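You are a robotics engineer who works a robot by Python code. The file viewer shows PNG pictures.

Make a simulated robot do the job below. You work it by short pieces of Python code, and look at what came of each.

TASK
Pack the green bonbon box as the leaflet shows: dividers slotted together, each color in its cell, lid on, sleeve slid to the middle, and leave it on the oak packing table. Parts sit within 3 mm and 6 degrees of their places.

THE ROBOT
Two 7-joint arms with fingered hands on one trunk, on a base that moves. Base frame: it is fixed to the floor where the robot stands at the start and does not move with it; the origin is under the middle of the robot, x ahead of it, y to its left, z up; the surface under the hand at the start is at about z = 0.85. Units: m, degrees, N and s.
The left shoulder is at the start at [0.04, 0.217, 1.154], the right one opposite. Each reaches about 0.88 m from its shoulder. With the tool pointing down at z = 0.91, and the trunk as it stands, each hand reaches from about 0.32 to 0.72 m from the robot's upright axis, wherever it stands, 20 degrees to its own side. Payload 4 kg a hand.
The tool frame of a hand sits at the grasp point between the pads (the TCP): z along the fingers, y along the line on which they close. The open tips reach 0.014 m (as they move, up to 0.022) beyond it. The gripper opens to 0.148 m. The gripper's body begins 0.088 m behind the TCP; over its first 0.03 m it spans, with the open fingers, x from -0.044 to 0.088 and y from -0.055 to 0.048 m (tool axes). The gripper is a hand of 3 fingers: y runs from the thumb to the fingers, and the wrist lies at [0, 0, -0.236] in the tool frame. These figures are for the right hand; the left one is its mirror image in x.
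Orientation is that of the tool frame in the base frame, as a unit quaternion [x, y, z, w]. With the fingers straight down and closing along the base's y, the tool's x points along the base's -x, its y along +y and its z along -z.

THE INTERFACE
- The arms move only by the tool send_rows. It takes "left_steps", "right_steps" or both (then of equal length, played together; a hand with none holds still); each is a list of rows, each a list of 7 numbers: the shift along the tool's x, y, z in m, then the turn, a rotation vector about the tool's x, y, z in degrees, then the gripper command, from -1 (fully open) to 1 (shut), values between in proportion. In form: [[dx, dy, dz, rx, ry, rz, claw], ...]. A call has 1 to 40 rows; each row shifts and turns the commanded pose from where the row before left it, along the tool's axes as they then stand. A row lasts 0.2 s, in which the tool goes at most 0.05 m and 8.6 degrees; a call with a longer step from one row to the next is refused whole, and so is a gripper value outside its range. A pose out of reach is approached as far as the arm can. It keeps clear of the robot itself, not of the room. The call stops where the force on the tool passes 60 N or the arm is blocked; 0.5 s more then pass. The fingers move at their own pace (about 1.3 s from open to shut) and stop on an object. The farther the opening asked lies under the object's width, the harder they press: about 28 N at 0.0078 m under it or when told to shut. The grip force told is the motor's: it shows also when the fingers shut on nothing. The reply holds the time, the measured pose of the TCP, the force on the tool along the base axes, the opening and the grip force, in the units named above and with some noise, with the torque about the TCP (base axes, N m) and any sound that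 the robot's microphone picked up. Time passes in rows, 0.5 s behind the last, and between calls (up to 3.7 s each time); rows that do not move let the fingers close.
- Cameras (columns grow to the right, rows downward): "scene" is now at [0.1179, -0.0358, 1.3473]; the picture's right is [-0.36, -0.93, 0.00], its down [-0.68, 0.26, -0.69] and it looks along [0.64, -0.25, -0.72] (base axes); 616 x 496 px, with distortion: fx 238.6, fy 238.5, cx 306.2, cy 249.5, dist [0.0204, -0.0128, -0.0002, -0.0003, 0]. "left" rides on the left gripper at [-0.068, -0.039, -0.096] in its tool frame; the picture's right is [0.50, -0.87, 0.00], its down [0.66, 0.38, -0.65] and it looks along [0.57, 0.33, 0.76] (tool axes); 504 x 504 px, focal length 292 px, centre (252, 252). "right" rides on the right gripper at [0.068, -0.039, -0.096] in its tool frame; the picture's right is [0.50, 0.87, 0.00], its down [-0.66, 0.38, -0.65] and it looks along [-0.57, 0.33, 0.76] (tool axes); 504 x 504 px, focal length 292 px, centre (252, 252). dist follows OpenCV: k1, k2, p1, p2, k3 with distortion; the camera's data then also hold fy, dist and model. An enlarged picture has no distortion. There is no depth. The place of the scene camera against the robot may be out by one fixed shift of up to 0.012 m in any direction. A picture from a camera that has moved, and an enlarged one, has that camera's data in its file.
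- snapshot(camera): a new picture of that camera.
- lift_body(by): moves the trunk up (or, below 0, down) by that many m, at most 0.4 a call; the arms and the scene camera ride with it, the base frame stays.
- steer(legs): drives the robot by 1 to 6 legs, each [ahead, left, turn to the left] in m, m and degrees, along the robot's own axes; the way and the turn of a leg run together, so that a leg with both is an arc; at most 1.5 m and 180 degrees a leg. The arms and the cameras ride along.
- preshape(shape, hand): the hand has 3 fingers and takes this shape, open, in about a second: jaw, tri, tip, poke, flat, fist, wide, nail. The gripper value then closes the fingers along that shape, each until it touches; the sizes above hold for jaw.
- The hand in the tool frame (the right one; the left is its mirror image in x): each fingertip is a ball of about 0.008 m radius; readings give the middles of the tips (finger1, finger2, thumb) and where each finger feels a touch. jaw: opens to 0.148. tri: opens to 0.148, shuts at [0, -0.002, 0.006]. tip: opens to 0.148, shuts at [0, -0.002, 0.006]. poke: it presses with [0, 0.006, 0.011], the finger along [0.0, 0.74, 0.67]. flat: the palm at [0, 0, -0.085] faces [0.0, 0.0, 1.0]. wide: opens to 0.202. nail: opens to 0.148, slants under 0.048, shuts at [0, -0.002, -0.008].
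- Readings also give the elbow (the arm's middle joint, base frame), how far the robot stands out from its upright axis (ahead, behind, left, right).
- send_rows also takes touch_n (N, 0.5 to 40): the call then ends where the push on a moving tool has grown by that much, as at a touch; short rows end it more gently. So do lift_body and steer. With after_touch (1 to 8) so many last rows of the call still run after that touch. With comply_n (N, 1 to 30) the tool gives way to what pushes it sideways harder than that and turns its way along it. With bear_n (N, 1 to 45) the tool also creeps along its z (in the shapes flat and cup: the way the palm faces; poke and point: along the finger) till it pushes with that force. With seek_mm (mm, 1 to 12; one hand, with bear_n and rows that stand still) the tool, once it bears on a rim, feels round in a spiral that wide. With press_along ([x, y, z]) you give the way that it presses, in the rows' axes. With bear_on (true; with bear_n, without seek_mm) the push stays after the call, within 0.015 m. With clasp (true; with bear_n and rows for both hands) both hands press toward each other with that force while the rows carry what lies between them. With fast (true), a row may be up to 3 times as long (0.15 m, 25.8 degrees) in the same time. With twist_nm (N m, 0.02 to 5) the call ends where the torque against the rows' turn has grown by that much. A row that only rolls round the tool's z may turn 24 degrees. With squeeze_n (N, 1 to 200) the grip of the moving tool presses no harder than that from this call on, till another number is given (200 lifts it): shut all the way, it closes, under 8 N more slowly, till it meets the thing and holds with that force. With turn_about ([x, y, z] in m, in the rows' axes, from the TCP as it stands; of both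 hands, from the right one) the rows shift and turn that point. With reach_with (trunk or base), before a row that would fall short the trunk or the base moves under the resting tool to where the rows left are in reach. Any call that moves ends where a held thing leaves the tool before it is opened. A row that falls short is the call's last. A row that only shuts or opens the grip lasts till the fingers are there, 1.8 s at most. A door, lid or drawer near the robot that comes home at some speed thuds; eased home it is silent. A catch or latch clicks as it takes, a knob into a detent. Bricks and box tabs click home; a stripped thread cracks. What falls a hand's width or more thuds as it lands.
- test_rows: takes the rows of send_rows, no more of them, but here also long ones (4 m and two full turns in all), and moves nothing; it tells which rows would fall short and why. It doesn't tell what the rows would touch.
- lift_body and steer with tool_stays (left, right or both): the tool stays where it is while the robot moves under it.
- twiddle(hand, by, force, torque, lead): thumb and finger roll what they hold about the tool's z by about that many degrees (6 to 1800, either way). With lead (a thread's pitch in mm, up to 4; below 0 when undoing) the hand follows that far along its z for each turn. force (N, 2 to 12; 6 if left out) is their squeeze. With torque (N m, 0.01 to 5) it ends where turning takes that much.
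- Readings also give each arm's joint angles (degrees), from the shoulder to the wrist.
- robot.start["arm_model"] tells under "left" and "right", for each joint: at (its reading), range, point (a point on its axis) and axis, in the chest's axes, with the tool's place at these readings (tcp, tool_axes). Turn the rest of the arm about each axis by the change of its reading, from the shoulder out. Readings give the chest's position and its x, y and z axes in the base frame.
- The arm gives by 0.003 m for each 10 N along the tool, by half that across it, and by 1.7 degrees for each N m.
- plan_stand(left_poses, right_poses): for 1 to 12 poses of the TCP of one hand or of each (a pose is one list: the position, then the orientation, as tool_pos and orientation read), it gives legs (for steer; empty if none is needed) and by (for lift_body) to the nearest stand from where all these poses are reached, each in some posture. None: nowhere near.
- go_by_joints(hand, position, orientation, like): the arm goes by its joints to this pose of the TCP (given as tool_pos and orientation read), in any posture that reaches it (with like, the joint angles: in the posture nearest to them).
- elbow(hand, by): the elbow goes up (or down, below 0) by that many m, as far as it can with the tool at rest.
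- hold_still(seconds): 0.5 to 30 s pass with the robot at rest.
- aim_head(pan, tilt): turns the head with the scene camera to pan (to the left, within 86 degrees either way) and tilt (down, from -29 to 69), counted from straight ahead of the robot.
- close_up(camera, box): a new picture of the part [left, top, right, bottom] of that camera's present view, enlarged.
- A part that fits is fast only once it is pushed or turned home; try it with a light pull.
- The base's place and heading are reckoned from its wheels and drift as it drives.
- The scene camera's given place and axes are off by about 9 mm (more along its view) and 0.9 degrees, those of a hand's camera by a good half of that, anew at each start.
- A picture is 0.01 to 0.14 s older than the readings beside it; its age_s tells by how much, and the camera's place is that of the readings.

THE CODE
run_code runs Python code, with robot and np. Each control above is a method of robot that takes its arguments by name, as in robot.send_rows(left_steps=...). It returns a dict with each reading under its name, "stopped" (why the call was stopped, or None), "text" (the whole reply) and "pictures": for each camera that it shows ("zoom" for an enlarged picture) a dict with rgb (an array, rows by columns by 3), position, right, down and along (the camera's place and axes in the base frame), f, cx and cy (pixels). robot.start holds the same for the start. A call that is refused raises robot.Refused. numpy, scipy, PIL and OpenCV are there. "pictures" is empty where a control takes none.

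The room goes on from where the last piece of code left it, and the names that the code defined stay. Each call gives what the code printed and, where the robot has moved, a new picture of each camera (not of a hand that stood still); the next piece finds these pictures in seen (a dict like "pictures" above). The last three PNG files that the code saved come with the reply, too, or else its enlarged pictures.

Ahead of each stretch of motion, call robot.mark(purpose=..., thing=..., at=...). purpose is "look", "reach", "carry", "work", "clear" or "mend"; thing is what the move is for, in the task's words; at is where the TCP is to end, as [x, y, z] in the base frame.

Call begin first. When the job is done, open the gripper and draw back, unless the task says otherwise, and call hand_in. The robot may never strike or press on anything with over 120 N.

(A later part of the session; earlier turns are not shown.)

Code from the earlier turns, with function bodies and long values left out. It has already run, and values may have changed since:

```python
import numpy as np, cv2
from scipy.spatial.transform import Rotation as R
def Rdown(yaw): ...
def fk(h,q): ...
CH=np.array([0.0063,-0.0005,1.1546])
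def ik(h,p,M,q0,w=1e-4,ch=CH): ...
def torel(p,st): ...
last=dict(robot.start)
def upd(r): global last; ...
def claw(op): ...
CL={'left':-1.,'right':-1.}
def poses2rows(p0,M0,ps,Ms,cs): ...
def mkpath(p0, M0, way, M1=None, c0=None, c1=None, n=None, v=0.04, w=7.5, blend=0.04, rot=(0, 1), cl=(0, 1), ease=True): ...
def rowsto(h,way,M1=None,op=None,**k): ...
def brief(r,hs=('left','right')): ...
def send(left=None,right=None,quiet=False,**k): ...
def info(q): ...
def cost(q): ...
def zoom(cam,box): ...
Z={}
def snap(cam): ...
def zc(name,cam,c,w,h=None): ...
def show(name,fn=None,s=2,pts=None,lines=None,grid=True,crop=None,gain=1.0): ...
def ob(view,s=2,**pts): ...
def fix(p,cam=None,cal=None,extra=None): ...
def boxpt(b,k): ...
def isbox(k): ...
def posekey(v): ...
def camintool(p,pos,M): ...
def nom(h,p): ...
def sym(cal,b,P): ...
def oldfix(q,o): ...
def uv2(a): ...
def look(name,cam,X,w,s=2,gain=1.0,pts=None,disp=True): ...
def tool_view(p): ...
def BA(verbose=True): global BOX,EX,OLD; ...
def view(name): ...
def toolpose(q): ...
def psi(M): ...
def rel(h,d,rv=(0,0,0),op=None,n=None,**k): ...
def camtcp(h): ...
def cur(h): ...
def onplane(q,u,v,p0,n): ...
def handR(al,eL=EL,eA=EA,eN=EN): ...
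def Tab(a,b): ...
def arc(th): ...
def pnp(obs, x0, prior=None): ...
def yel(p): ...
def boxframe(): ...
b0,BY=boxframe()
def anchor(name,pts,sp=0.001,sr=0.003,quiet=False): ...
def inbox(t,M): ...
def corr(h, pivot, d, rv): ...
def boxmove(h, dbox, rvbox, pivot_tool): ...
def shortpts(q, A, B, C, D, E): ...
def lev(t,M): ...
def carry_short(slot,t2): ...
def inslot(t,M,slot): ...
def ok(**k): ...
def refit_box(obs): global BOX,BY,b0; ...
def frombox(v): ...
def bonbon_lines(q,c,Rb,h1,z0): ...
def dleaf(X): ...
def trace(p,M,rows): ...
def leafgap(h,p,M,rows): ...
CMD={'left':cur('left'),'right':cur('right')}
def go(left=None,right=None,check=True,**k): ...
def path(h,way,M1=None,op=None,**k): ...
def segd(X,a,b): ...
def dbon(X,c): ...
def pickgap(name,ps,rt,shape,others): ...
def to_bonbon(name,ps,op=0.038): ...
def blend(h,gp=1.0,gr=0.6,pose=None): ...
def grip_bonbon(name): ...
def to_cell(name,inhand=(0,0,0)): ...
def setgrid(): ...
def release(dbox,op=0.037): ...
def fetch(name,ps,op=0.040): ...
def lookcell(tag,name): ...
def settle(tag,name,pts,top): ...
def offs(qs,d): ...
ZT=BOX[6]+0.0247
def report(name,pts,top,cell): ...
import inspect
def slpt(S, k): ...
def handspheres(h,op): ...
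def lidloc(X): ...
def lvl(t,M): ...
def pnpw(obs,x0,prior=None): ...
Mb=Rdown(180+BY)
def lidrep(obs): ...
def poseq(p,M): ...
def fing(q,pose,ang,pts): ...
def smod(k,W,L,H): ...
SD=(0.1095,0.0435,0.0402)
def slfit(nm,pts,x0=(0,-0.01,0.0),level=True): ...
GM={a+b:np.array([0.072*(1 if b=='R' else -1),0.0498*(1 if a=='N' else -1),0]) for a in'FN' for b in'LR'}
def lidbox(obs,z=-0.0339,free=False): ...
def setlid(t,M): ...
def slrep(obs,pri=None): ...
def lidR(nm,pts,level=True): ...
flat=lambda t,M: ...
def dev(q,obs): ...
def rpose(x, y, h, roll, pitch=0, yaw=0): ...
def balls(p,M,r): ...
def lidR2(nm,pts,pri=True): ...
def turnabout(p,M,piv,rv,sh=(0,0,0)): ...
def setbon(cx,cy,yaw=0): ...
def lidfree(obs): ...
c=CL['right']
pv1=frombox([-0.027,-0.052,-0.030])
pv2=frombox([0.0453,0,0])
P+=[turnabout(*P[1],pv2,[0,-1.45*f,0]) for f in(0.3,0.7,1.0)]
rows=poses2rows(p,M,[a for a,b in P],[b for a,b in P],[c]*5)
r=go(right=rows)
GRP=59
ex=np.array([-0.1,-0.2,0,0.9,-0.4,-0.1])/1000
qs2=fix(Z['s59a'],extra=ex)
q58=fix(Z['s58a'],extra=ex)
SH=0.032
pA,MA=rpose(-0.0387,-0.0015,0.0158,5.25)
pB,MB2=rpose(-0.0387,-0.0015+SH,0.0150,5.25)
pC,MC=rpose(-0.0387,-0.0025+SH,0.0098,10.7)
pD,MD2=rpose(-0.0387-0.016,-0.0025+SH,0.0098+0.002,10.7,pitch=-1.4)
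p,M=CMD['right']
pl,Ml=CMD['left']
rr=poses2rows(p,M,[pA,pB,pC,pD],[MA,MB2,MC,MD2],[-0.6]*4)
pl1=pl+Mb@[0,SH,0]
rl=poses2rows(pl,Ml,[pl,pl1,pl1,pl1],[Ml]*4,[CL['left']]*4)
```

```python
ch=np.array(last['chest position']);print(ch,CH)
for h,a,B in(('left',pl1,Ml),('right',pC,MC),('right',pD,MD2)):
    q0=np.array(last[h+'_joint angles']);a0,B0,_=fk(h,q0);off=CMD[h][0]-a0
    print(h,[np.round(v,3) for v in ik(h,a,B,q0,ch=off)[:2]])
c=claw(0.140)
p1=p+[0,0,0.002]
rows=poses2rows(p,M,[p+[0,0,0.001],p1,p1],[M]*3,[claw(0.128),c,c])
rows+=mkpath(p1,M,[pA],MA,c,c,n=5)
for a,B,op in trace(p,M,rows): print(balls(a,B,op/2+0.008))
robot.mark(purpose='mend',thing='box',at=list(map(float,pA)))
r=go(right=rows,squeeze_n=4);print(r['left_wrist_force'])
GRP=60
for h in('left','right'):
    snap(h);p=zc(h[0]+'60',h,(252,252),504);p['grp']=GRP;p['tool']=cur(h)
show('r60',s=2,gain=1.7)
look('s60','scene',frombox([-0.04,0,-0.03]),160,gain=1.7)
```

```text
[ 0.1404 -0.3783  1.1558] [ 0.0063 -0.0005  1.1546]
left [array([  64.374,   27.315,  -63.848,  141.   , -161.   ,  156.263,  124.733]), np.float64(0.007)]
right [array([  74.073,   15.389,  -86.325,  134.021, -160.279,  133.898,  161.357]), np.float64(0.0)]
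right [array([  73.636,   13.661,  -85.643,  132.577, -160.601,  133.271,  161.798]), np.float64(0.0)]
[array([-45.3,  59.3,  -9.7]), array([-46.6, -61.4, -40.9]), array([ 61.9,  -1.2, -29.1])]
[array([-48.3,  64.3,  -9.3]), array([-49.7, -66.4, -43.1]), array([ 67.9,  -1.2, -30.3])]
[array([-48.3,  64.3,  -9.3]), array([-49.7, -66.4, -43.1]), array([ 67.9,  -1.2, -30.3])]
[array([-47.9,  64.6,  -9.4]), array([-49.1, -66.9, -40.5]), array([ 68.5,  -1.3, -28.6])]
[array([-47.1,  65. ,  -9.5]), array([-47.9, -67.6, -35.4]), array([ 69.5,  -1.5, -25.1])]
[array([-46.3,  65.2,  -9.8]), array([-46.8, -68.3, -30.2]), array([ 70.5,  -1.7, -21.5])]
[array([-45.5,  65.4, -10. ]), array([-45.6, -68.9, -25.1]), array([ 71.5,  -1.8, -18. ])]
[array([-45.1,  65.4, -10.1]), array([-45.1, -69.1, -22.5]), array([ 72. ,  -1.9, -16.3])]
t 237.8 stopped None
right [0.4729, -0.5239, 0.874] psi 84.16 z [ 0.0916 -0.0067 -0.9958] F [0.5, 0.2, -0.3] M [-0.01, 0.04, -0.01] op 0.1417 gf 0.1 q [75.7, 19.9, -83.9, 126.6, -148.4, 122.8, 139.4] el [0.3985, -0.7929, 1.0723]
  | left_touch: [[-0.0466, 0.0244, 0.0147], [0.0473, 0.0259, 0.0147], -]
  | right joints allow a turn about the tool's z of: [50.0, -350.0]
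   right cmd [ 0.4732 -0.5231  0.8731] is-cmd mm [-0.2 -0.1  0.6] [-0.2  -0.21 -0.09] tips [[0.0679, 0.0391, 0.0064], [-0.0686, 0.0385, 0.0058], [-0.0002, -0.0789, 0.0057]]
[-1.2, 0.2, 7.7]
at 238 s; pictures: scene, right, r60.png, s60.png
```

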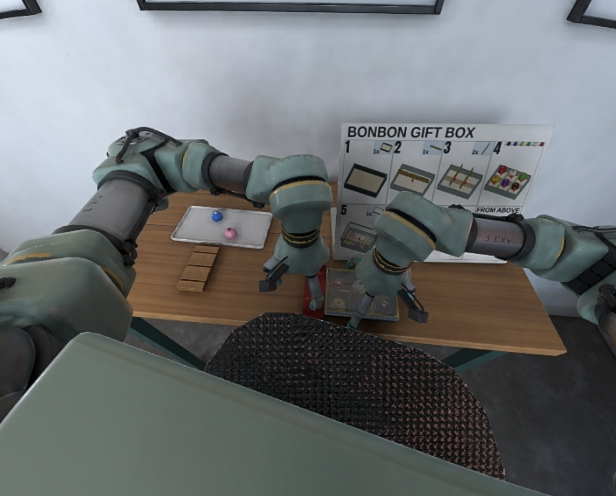

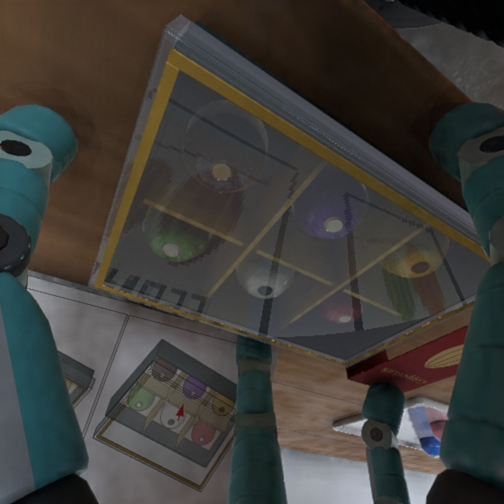

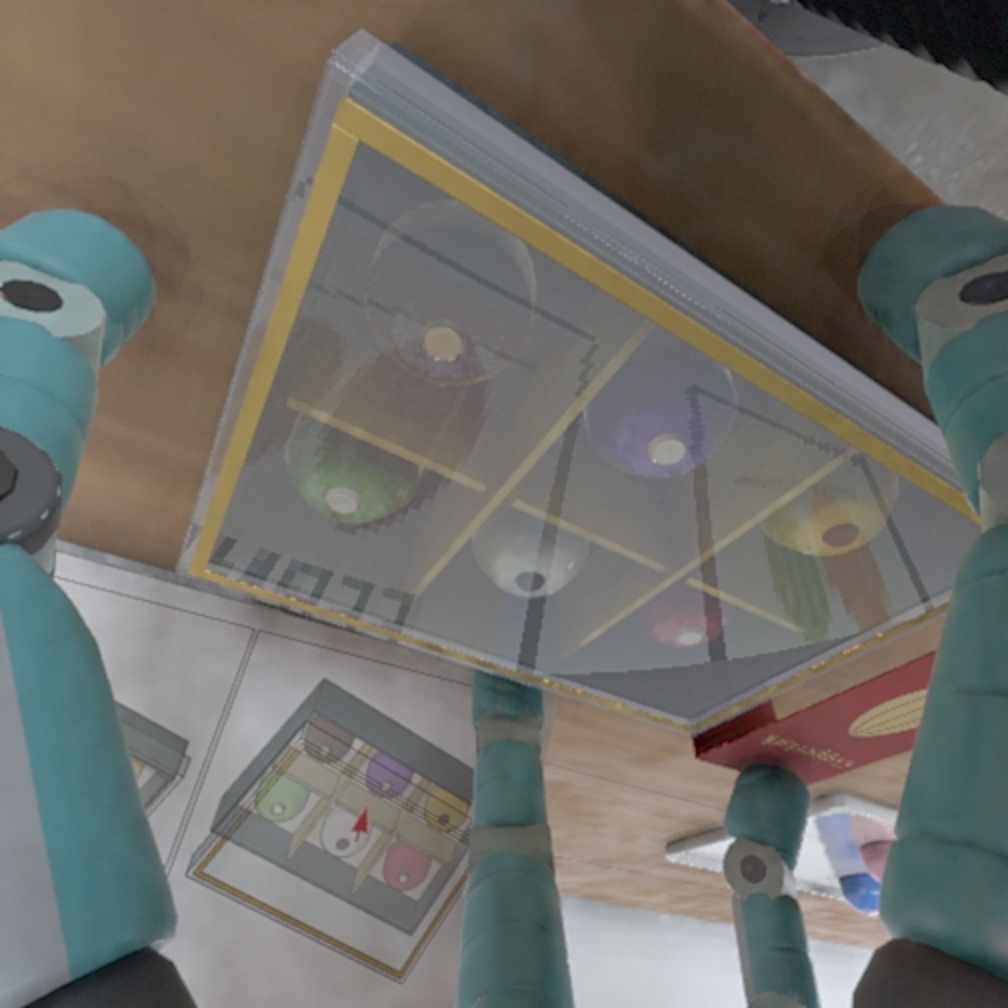

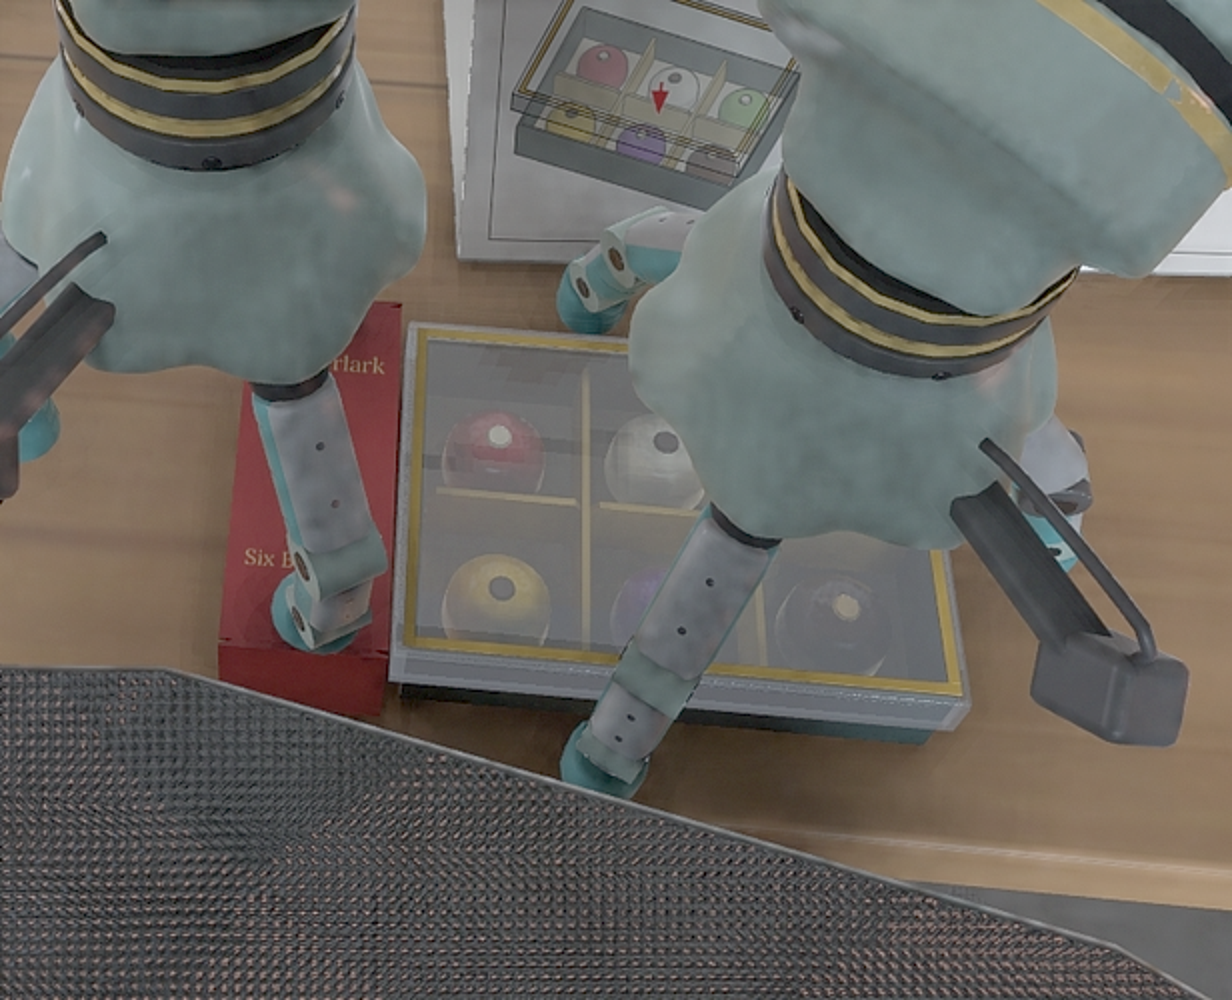

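```python
qs=anchor('s60',dict(lf1=(458,259),lf3=(491,239)),quiet=True)
t1,M1=lidbox([(qs,GM['FL'],(417,329)),(qs,GM['NL'],(404,645)),(qs,GM['NR'],(963,695))])
print(dev(qs,dict(bBNL=(401,698,0.8508),bBNR=(925,744,0.8508))))
tR,MhR=lidR2('r60',dict(NR=(345,96),iNR=(358,141),FR=(189,575),iFR=(208,568),FL=(690,729)))
for v in ([0.866*0.066,0.033,0.0065],[-0.866*0.066,0.033,0.0065],[0,-0.066,0.0065]): print((MhR.T@(np.array(v)-tR)*1000).round(1))
print(last['robot x, y, heading'],last['stands out'])
```

```text
lid top in box [-26.8  -0.9 -33.9] rot [-0.   -0.    0.42] [-0.1 -0.7 -0.7  0.4  0.8 -0.  -0.   0.   0.1]
[('bBNL', array([-97.4,  48.5,   0. ])), ('bBNR', array([44.5, 49.4,  0. ]))]
lid in right hand [ -0.5  21.2 -10.2] [0.03 0.17 0.48] [-0.9  0.6  0.8 -0.2  0.4 -1.9 -0.6  0.3  0.7  1.3  1.  -0.2]
[-11.4  56.   21.8]
[-12.3 -57.8  11.4]
[87.1 -1.7 16.9]
[0.1378, -0.3795, -18.4] [0.455, 0.276, 0.451, 0.377]
at 238 s; pictures: none, as the robot has not moved
```

```python
robot.mark(purpose='reach',thing='box',at=list(map(float,CMD['right'][0])))
r=go(right=[[0,0,0,0,0,0,claw(0.130)],[0,0,0,0,0,0,claw(0.116)]],squeeze_n=4)
assert r.get('right_touch') and r['right_gripper_force']>1.5
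hd=np.radians(r['robot x, y, heading'][2]);dw=Mb@[0,SH,0];b_0=np.array(r['robot x, y, heading'])
leg=[float(dw[0]*np.cos(hd)+dw[1]*np.sin(hd)),float(-dw[0]*np.sin(hd)+dw[1]*np.cos(hd)),0.0];print(leg)
robot.mark(purpose='carry',thing='box and sleeve',at=list(map(float,CMD['right'][0]+dw)))
r=robot.steer(legs=[leg],touch_n=15);upd(r);print(r['text'][:1500])
b_1=np.array(r['robot x, y, heading']);print(b_1-b_0)
for h in('left','right'): CMD[h]=(CMD[h][0]+np.r_[(b_1-b_0)[:2],0],CMD[h][1])
GRP=61
for h in('left','right'):
    snap(h);p=zc(h[0]+'61',h,(252,252),504);p['grp']=GRP;p['tool']=cur(h);show(h[0]+'61',s=2,gain=1.7)
look('s61','scene',frombox([-0.04,0.03,-0.03]),160,gain=1.7)
```

```text
t 240.1 stopped None
right [0.4731, -0.5236, 0.8738] psi 84.16 z [ 0.0936 -0.0068 -0.9956] F [0.6, 0.4, -0.3] M [0.0, -0.02, 0.0] op 0.1188 gf 4.0 q [75.7, 19.9, -83.9, 126.7, -148.5, 122.8, 139.5] el [0.3985, -0.7929, 1.0723]
  | left_touch: [[-0.0475, 0.0259, 0.0149], [0.0461, 0.0252, 0.0142], -]
  | right_touch: [[0.0521, 0.0323, 0.0014], [-0.0522, 0.0323, 0.0046], -]
  | right joints allow a turn about the tool's z of: [50.0, -350.0]
   right cmd [ 0.4732 -0.5231  0.8731] is-cmd mm [-0.   0.3  0.5] [-0.21 -0.26 -0.08] tips [[0.0575, 0.0317, 0.0065], [-0.0576, 0.0321, 0.0069], [-0.0001, -0.0656, 0.0063]]
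[-0.03124179410984895, -0.006924615570398668, 0.0]
t: 241.8
left_tool_pos: [0.4598, -0.3762, 0.9034]
left_orientation: [0.999, -0.051, 0.003, 0.002]
left_wrist_force: [0.0, 0.0, 4.5]
left_moment: [-0.14, -0.19, 0.02]
left_opening: 0.0877
left_gripper_force: 0.1
left_shape: jaw
left_fingertips: [[-0.0445, 0.0264, 0.0062], [0.044, 0.0259, 0.0044], [-0.0006, -0.0522, 0.006]]
left_touch: [-, [0.0458, 0.0239, 0.0152], -]
left_joint angles: [80.6, 32.0, -82.3, 135.7, -135.6, 120.6, 164.0]
left_elbow: [0.5691, -0.1214, 1.1089]
right_tool_pos: [0.4436, -0.5208, 0.8734]
right_orientation: [0.051, 0.998, -0.001, 0.046]
right_wrist_force: [0.4, 0.9, 0.4]
right_moment: [0.0, 0.02, 0.03]
right_opening: 0.1189
right_gripper_force: 4.2
right_shape: jaw
right_fingertips: [[0.0567, 0.031, 0.0072], [-0.0576, 0.0321, 0.0069], [-0.0001, -0.0656, 0.0063]]
right_touch: [[0.0526, 0.0313, 0.0015], [-0.0522, 0.0319, 0.0048], -]
right_joint angles: [75.7, 19.9, -83.9, 126.6, -148.5, 122.8, 139.4]
right_elbow: [0.3716, -0.795, 1.072]
trunk travel left (down, up): [-0.327, 0.179]
robot x, y, heading: [0.1021, -0.3757, -18.2]
stands out: [0.456, 0.276, 0.45, 0.376]
chest position: [0.1104, -0.3758, 1.1552]
chest axes: [[0.9492, -0.3145, -0.0046], [0.3145, 0.9493, -0.0004], [0.0045, -0.0011, 1.0]]
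head pan, tilt: [18.0, 52.0]
[-0.0357  0.0038  0.2   ]
at 242 s; pictures: scene, right, left, l61.png, r61.png, s61.png
```

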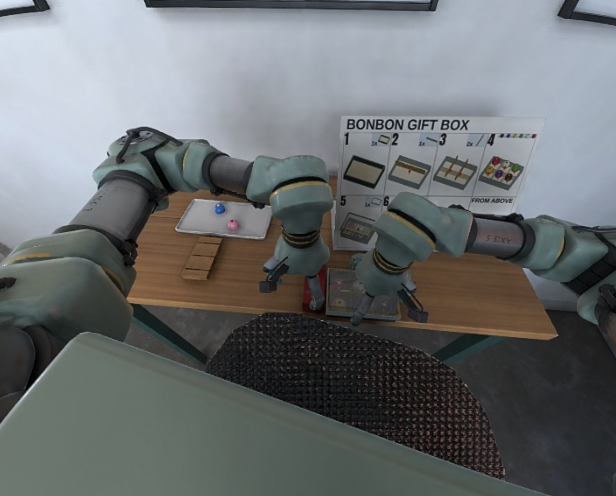

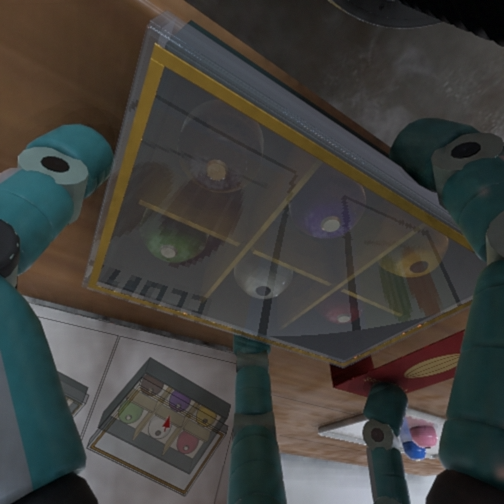

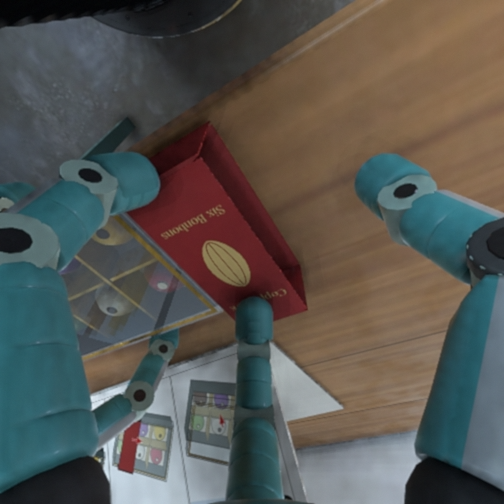

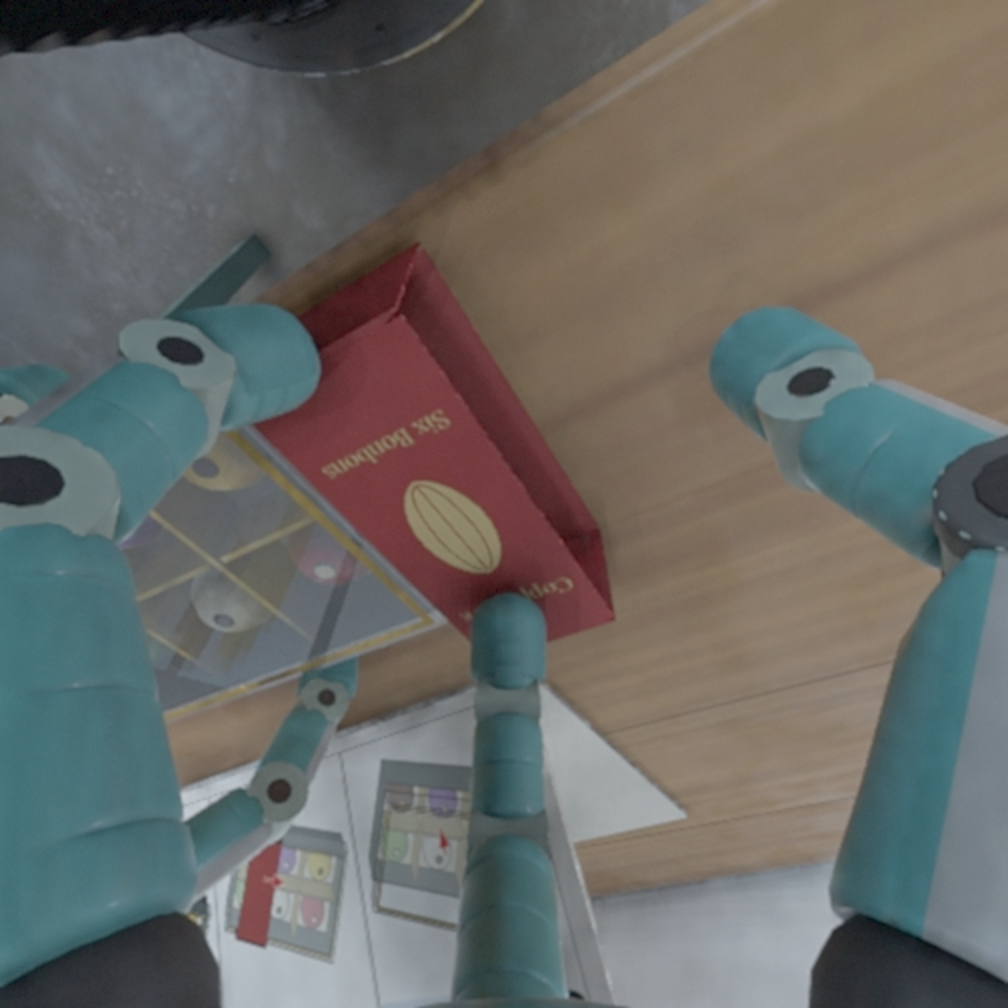

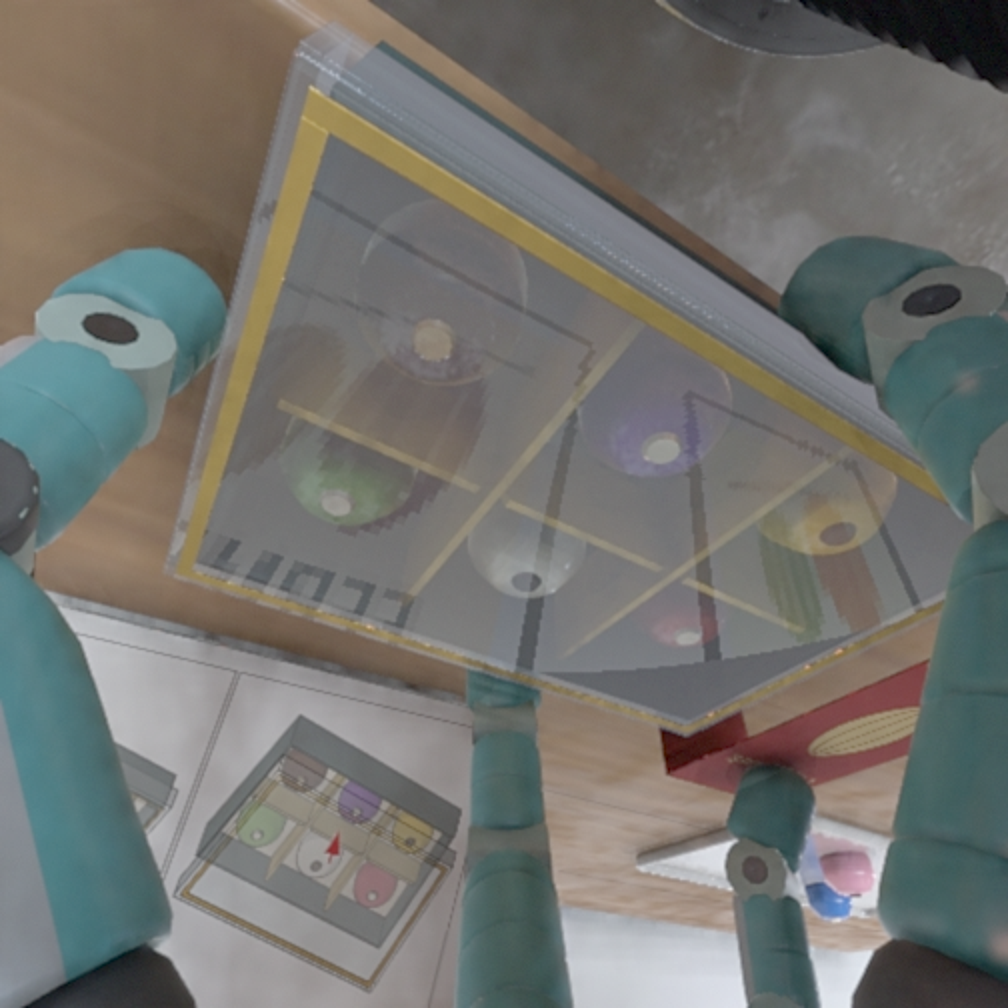

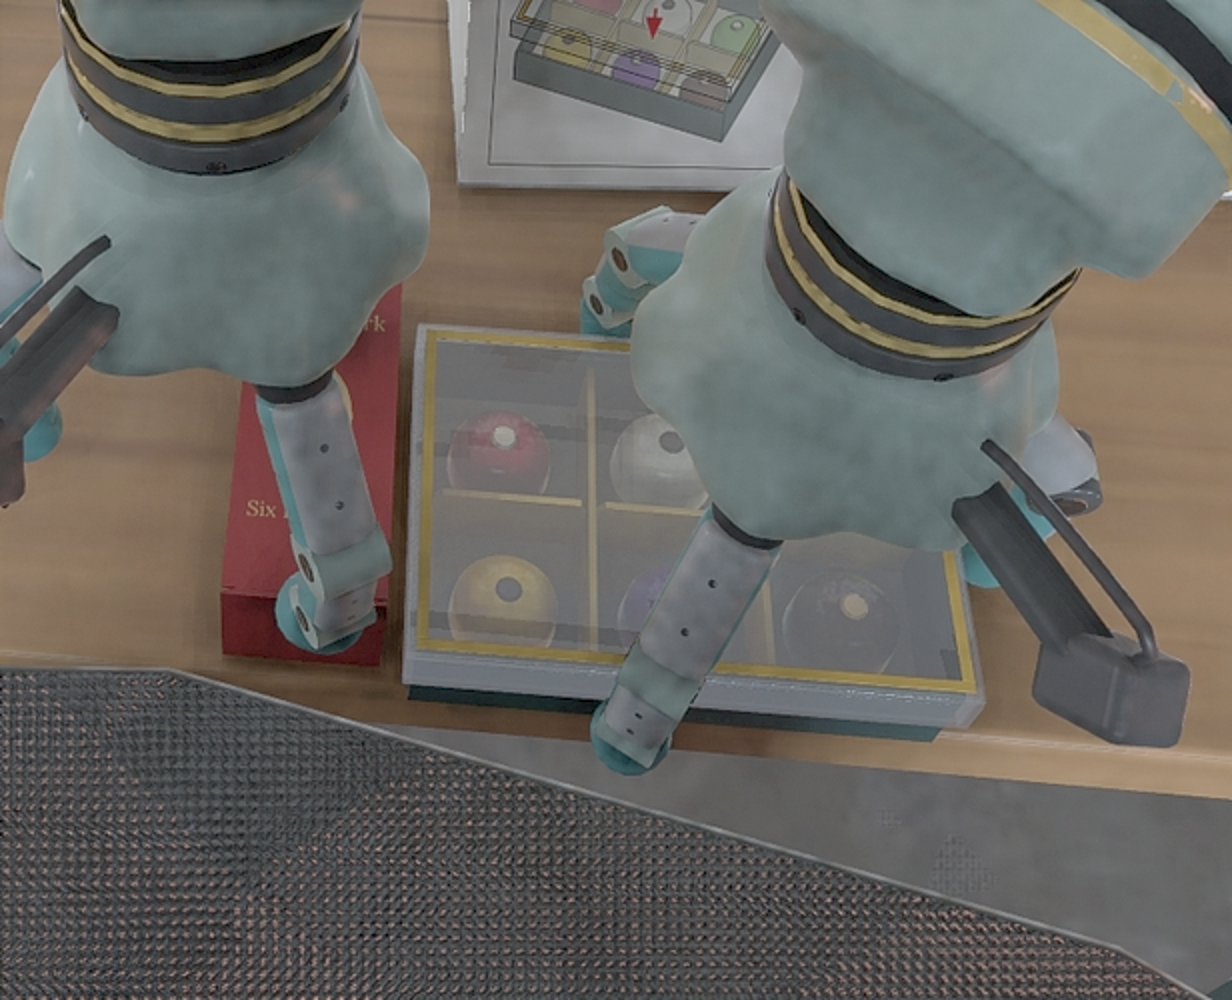

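```python
qs=anchor('s61',dict(lf1=(459,185),lf3=(489,163),lf2=(724,141)),sp=0.002)
t1,M1=lidbox([(qs,GM['FL'],(427,329)),(qs,GM['NL'],(417,649)),(qs,GM['NR'],(976,694))])
print(dev(qs,dict(bBNL=(409,698,0.8508),bBNR=(935,740,0.8508),e1=(1000,738,0.850),e2=(1200,755,0.850),e3=(100,661,0.850))))
SOS=[(qs,smod(k,*SD),uv) for k,uv in dict(TFL=(221,591),TNL=(389,602),BNL=(380,665),BFL=(223,654)).items()]
tW,MW=slrep(SOS,flat)
tS,MhS=slfit('l61',dict(TFL=(396,312),BFL=(417,243),TFR=(615,620),BFR=(601,528)),x0=(0.014,0.026,0.013))
tR,MhR=lidR2('r61',dict(NR=(313,86),iNR=(329,133),FR=(175,574),iFR=(194,567),FL=(685,730)))
for h,t,Mh in(('left',tS,MhS),('right',tR,MhR)):
    print(h,'cmd',(inbox(*CMD[h])[0]*1000).round(1),'cur',(inbox(*cur(h))[0]*1000).round(1),'thing by cmd',(inbox(CMD[h][0]+CMD[h][1]@t,Mh)[0]*1000).round(1),R.from_matrix(CMD[h][1].T@cur(h)[1]).as_rotvec(degrees=True).round(2))
```

```text
s61 extra [-0.  -0.   0.7  0.1 -0.3  1. ] res [-0.4 -0.9  0.7  0.6 -0.4  0.4]
lid top in box [-23.6  29.4 -33.9] rot [ 0.  -0.   0.2] [-0.5 -0.2 -0.9 -0.2  1.3  0.1  0.   0.   0.2]
[('bBNL', array([-95.2,  78.5,   0. ])), ('bBNR', array([47.1, 78.6,  0. ])), ('e1', array([65. , 76.3,  0.8])), ('e2', array([117.9,  76.6,   0.8])), ('e3', array([-181.3,   74.5,    0.8]))]
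sleeve top in box [-125.9   15.   -40.2] rot [-0.   -0.   -0.58] [ 0.3  0.  -0.5  0.1 -0.1 -0.1  0.4  0.1 -0.   0.   0. ]
in hand [0.0147 0.025  0.0132] [-0.01 -0.05 -0.04] [-0.7 -0.5  0.9  0.7  0.4  0.1 -0.5 -0.1 -0.3  0. ]
lid in right hand [ -0.9  18.4 -10.8] [0.02 0.11 0.14] [-0.6  0.7  0.5 -0.6  0.5 -1.6 -0.6  0.6  0.4  0.8  0.6 -0.1]
left cmd [-152.2   35.1  -56.2] cur [-150.6   28.9  -52.9] thing by cmd [-127.2   20.4  -43. ] [-0.21  0.27  0.18]
right cmd [ -6.6  34.7 -22.3] cur [ -5.   29.5 -22.4] thing by cmd [-25.   34.8 -33.1] [-0.14 -0.19  0.04]
at 242 s; pictures: none, as the robot has not moved
```

```python
CMD['right']=(CMD['right'][0]+Mb@[0.0014,-0.0053,0],CMD['right'][1])
CMD['left']=(frombox([-0.1509,0.0295,-0.0526]),CMD['left'][1])
p,M=CMD['left']
ML2=Rdown(270+BY+0.58)
gL2=frombox([-0.1259,0.015,-0.033])-ML2@[0,0.0345,0]
c0=CL['left'];c1=claw(0.144)
up=p+[0,0,0.007];ov=gL2.copy();ov[2]=up[2]
rl=poses2rows(p,M,[p+[0,0,0.003],up,up+(ov-up)*0.3,up+(ov-up)*0.7,ov,ov-[0,0,0.003]],[M,M,M,ML2,ML2,ML2],[c0,claw(0.10),claw(0.12),c1,c1,c1])
dz=ov[2]-0.003-gL2[2]
rl+=[[0,0,float(dz*f),0,0,0,c1] for f in(0.25,0.3,0.22,0.15,0.08)]
pr,Mr=CMD['right'];c=claw(0.110)
piv=pr+Mr@[-0.0576,0.032,0.0069]
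P=[turnabout(pr,Mr,piv,[5.6*f,0,0],[0,0.0005*f,0]) for f in(0.05,0.15,0.3,0.45,0.6,0.75,0.87,0.95,1,1,1)]
rr=poses2rows(pr,Mr,[a for a,b in P],[b for a,b in P],[c]*11)
print(balls(*P[-1],0.065))
robot.mark(purpose='mend',thing='sleeve and box',at=list(map(float,gL2)))
r=go(left=rl,right=rr)
GRP=62
for h in('left','right'):
    snap(h);p=zc(h[0]+'62',h,(252,252),504);p['grp']=GRP;p['tool']=cur(h);show(h[0]+'62',s=2,gain=1.7)
look('s62','scene',frombox([-0.04,0.03,-0.03]),160,gain=1.7)
```

```text
[array([-37.3,  83.8,  -0.1]), array([-37.3, -26.7, -21.3]), array([ 60.2,  28.5, -10.7])]
t 244.3 stopped None
left [0.4741, -0.3688, 0.8843] psi -95.39 z [ 0.0018 -0.0041 -1.    ] F [0.3, -0.2, -0.2] M [-0.01, -0.02, -0.03] op 0.1452 gf 0.1 q [78.6, 34.8, -83.9, 133.8, -137.5, 118.2, 161.1] el [0.5627, -0.1076, 1.0975]
right [0.4431, -0.5212, 0.8671] psi 84.05 z [ 0.1888 -0.0119 -0.9819] F [0.9, 0.2, 1.9] M [0.11, 0.09, -0.04] op 0.1187 gf 4.1 q [75.3, 20.2, -86.3, 131.0, -154.9, 122.4, 143.2] el [0.3703, -0.7934, 1.0687]
  | right_touch: [[0.0509, 0.0307, 0.0074], [-0.0524, 0.0329, 0.0014], -]
  | left joints allow a turn about the tool's z of: [360.0, -30.0]
  | right joints allow a turn about the tool's z of: [40.0, -360.0]
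   left cmd [ 0.473  -0.3678  0.8838] is-cmd mm [ 0.5  0.4 -0.3] [-0.22  0.26  0.08] tips [[-0.0692, 0.0403, 0.0061], [0.07, 0.0396, 0.0063], [-0.0004, -0.0798, 0.0057]]
   right cmd [ 0.4423 -0.5212  0.8674] is-cmd mm [ 0.8  0.7 -0.3] [-0.38 -0.08 -0.01] tips [[0.0567, 0.031, 0.0072], [-0.0576, 0.0321, 0.0069], [-0.0001, -0.0656, 0.0063]]
at 245 s; pictures: scene, right, left, l62.png, r62.png, s62.png
```

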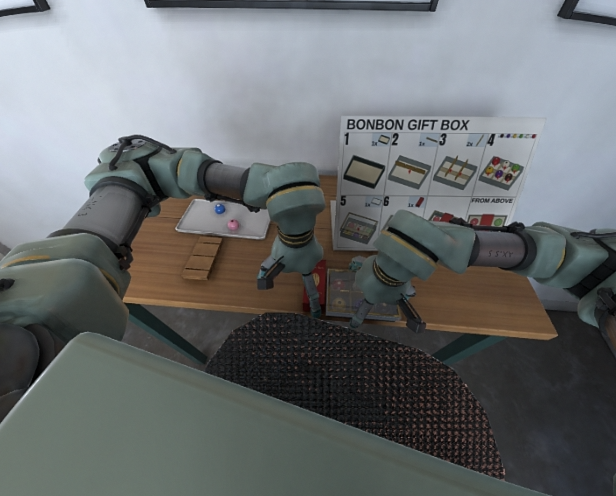

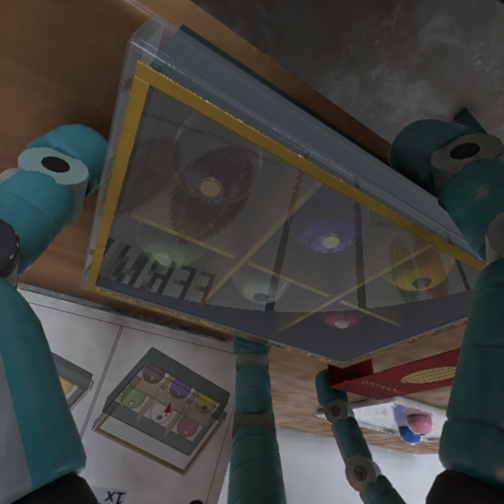

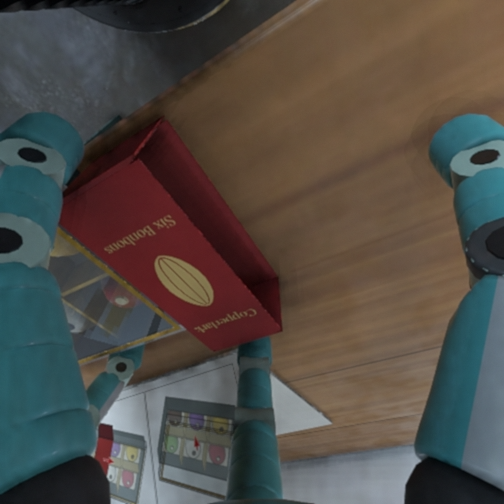

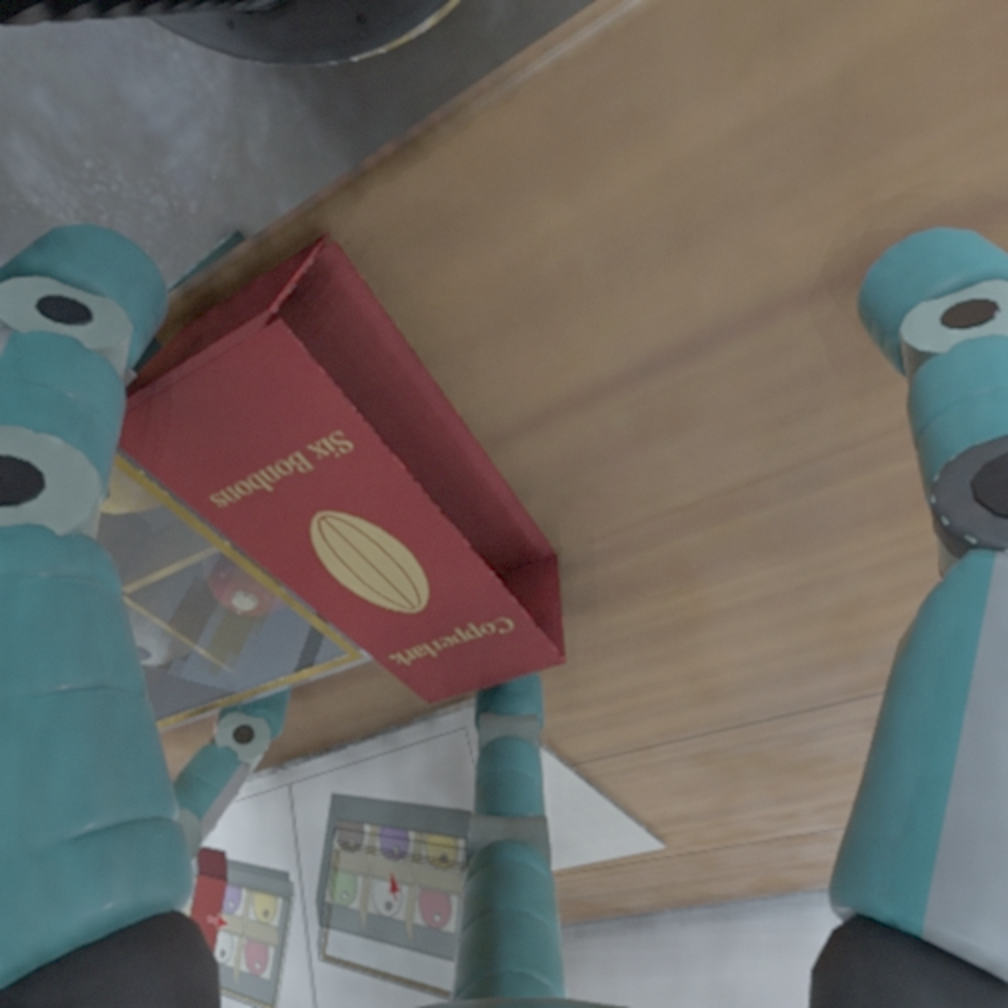

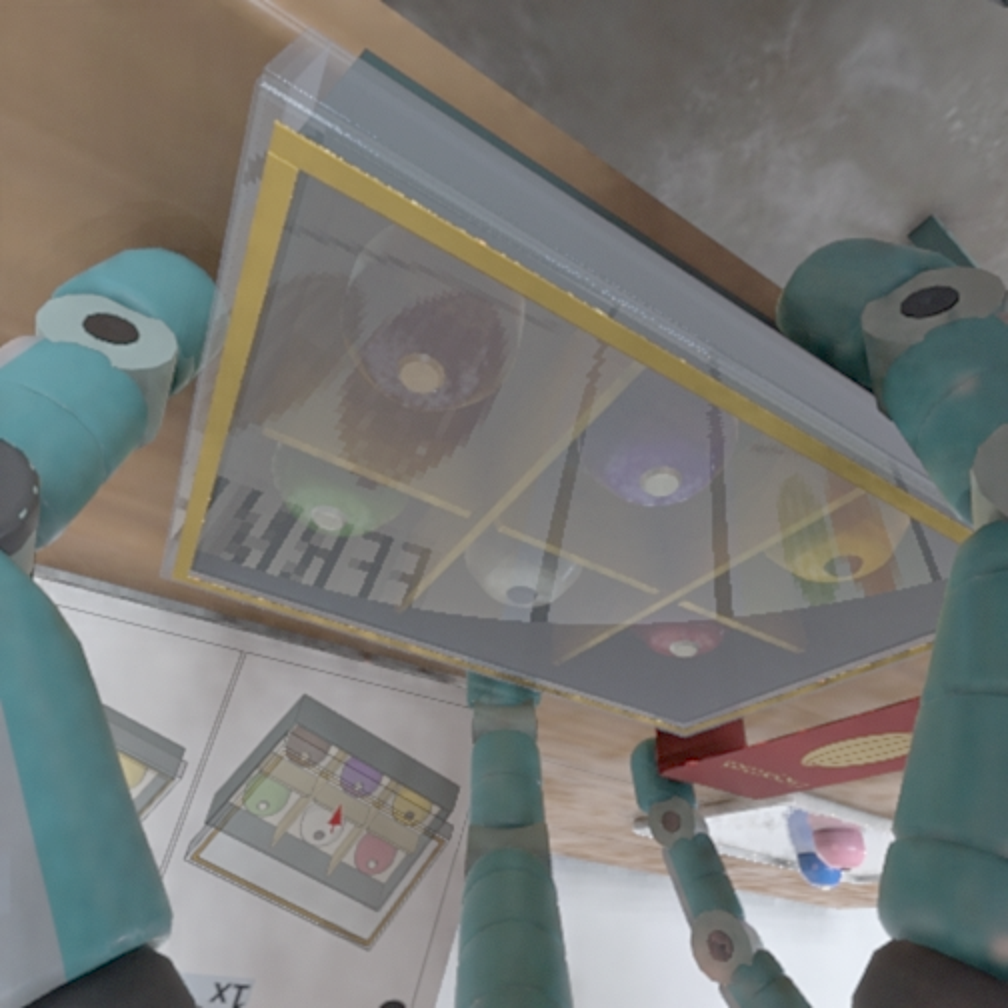

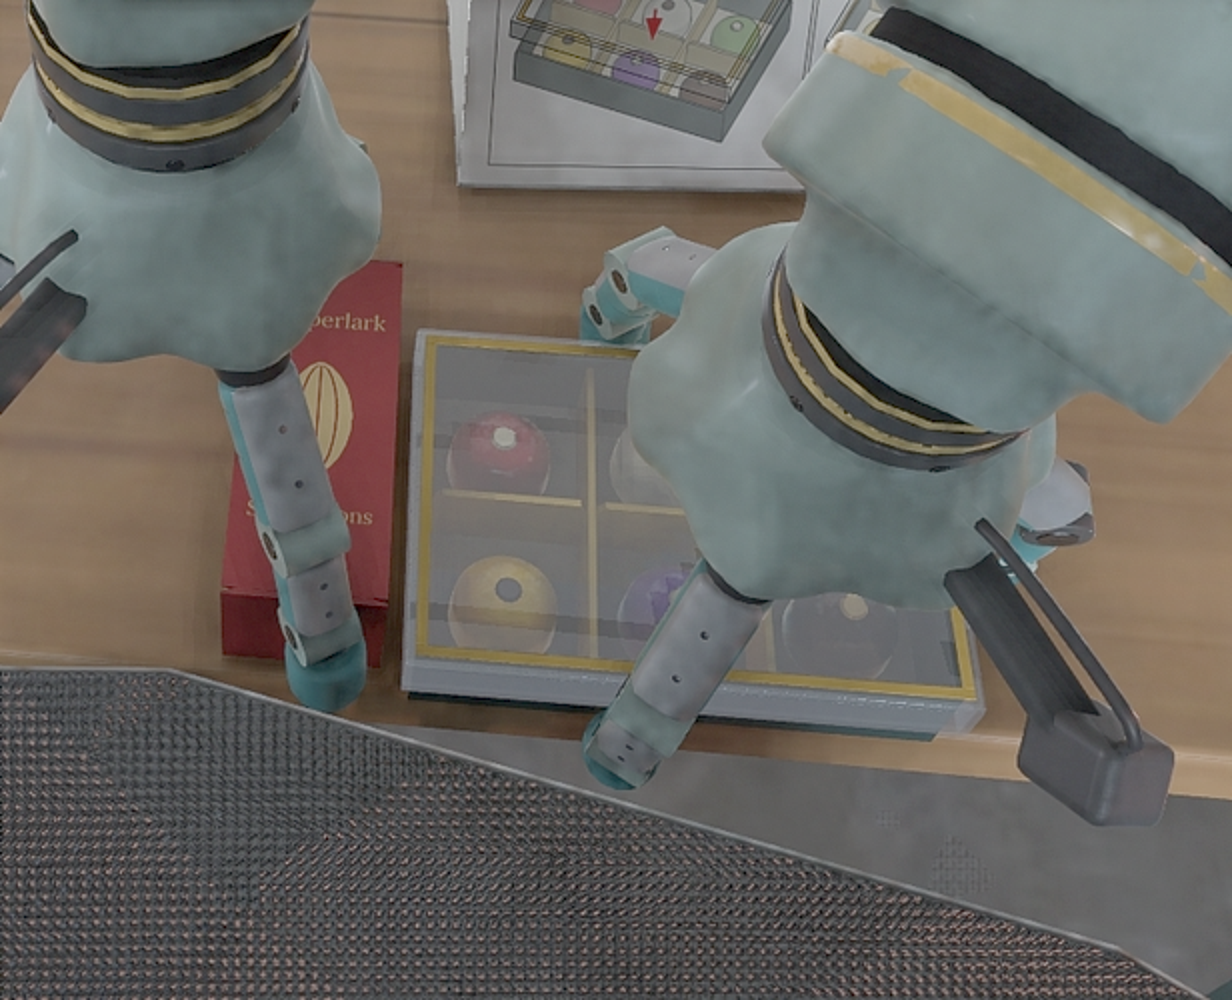

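```python
tS,MhS=slfit('l62',dict(TFL=(268,316),BFL=(326,236),TFR=(565,662),BFR=(557,555),TNR=(430,703)),x0=(0.0,0.034,-0.007))
qs=anchor('s62',dict(lf1=(458,186),lf3=(489,164),lf2=(724,142)),sp=0.002)
t1,M1=lidbox([(qs,GM['FL'],(426,334)),(qs,GM['NL'],(415,655)),(qs,GM['NR'],(977,701))])
print(dev(qs,dict(bBNL=(409,698,0.8508),bBNR=(935,740,0.8508))))
dx=float(tS[0]);dy=float(tS[1]-0.036);yw=float(R.from_matrix(MhS).as_rotvec(degrees=True)[2]);print(dx,dy,yw)
assert abs(dx)<0.003 and abs(dy)<0.005
rows=[[dx/2,0,0,0,0,yw/2,claw(0.139)],[dx/2,0,0,0,0,yw/2,claw(0.134)],[0,0,0,0,0,0,claw(0.118)],[0,0,0,0,0,0,claw(0.118)]]
robot.mark(purpose='reach',thing='sleeve',at=list(map(float,CMD['left'][0])))
r=go(left=rows,squeeze_n=6);print(r['right_wrist_force'],r['right_gripper_force'])
GRP=63
snap('left');p=zc('l63','left',(252,252),504);p['grp']=GRP;p['tool']=cur('left');show('l63',s=2,gain=1.7)
look('s63','scene',frombox([-0.04,0.03,-0.03]),160,gain=1.7)
```

```text
in hand [-0.      0.0359 -0.0063] [ 0.02 -0.03  0.23] [-0.3 -0.4  0.5  0.6  0.2  0.1 -0.4 -0.8 -0.1  0.5 -0.1 -0.1]
s62 extra [ 0.  -0.1  1.   0.3 -0.4  0.9] res [-0.  -0.9  0.6  0.6 -0.5  0.4]
lid top in box [-23.8  31.  -33.9] rot [ 0.   -0.    0.26] [-0.3 -0.1 -0.5 -0.1  0.8  0.1  0.   0.   0.1]
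[('bBNL', array([-95.1,  78.2,   0. ])), ('bBNR', array([47.2, 78.3,  0. ]))]
-4.137591861362211e-05 -7.459408784388916e-05 0.23301151109656074
t 251.1 stopped None
left [0.474, -0.3675, 0.8852] psi -95.39 z [ 0.0018 -0.0041 -1.    ] F [0.2, 0.8, -0.1] M [-0.02, 0.0, -0.02] op 0.1271 gf 5.9 q [78.7, 34.7, -83.9, 133.6, -137.5, 118.2, 161.0] el [0.5661, -0.104, 1.0964]
  | left_touch: [[-0.0552, 0.0332, 0.0064], [0.0553, 0.0333, 0.0069], -]
  | right_touch: [[0.0516, 0.0313, 0.0081], [-0.0521, 0.0331, 0.0012], -]
  | left joints allow a turn about the tool's z of: [360.0, -30.0]
   left cmd [ 0.473  -0.3678  0.8838] is-cmd mm [ 0.1 -1.6  0.6] [-0.31  0.24 -0.22] tips [[-0.0612, 0.0329, 0.0069], [0.0612, 0.0326, 0.0072], [-0.0002, -0.0661, 0.0082]]
[0.8, 0.3, 2.9] 3.8
at 252 s; pictures: scene, left, l63.png, s63.png
```

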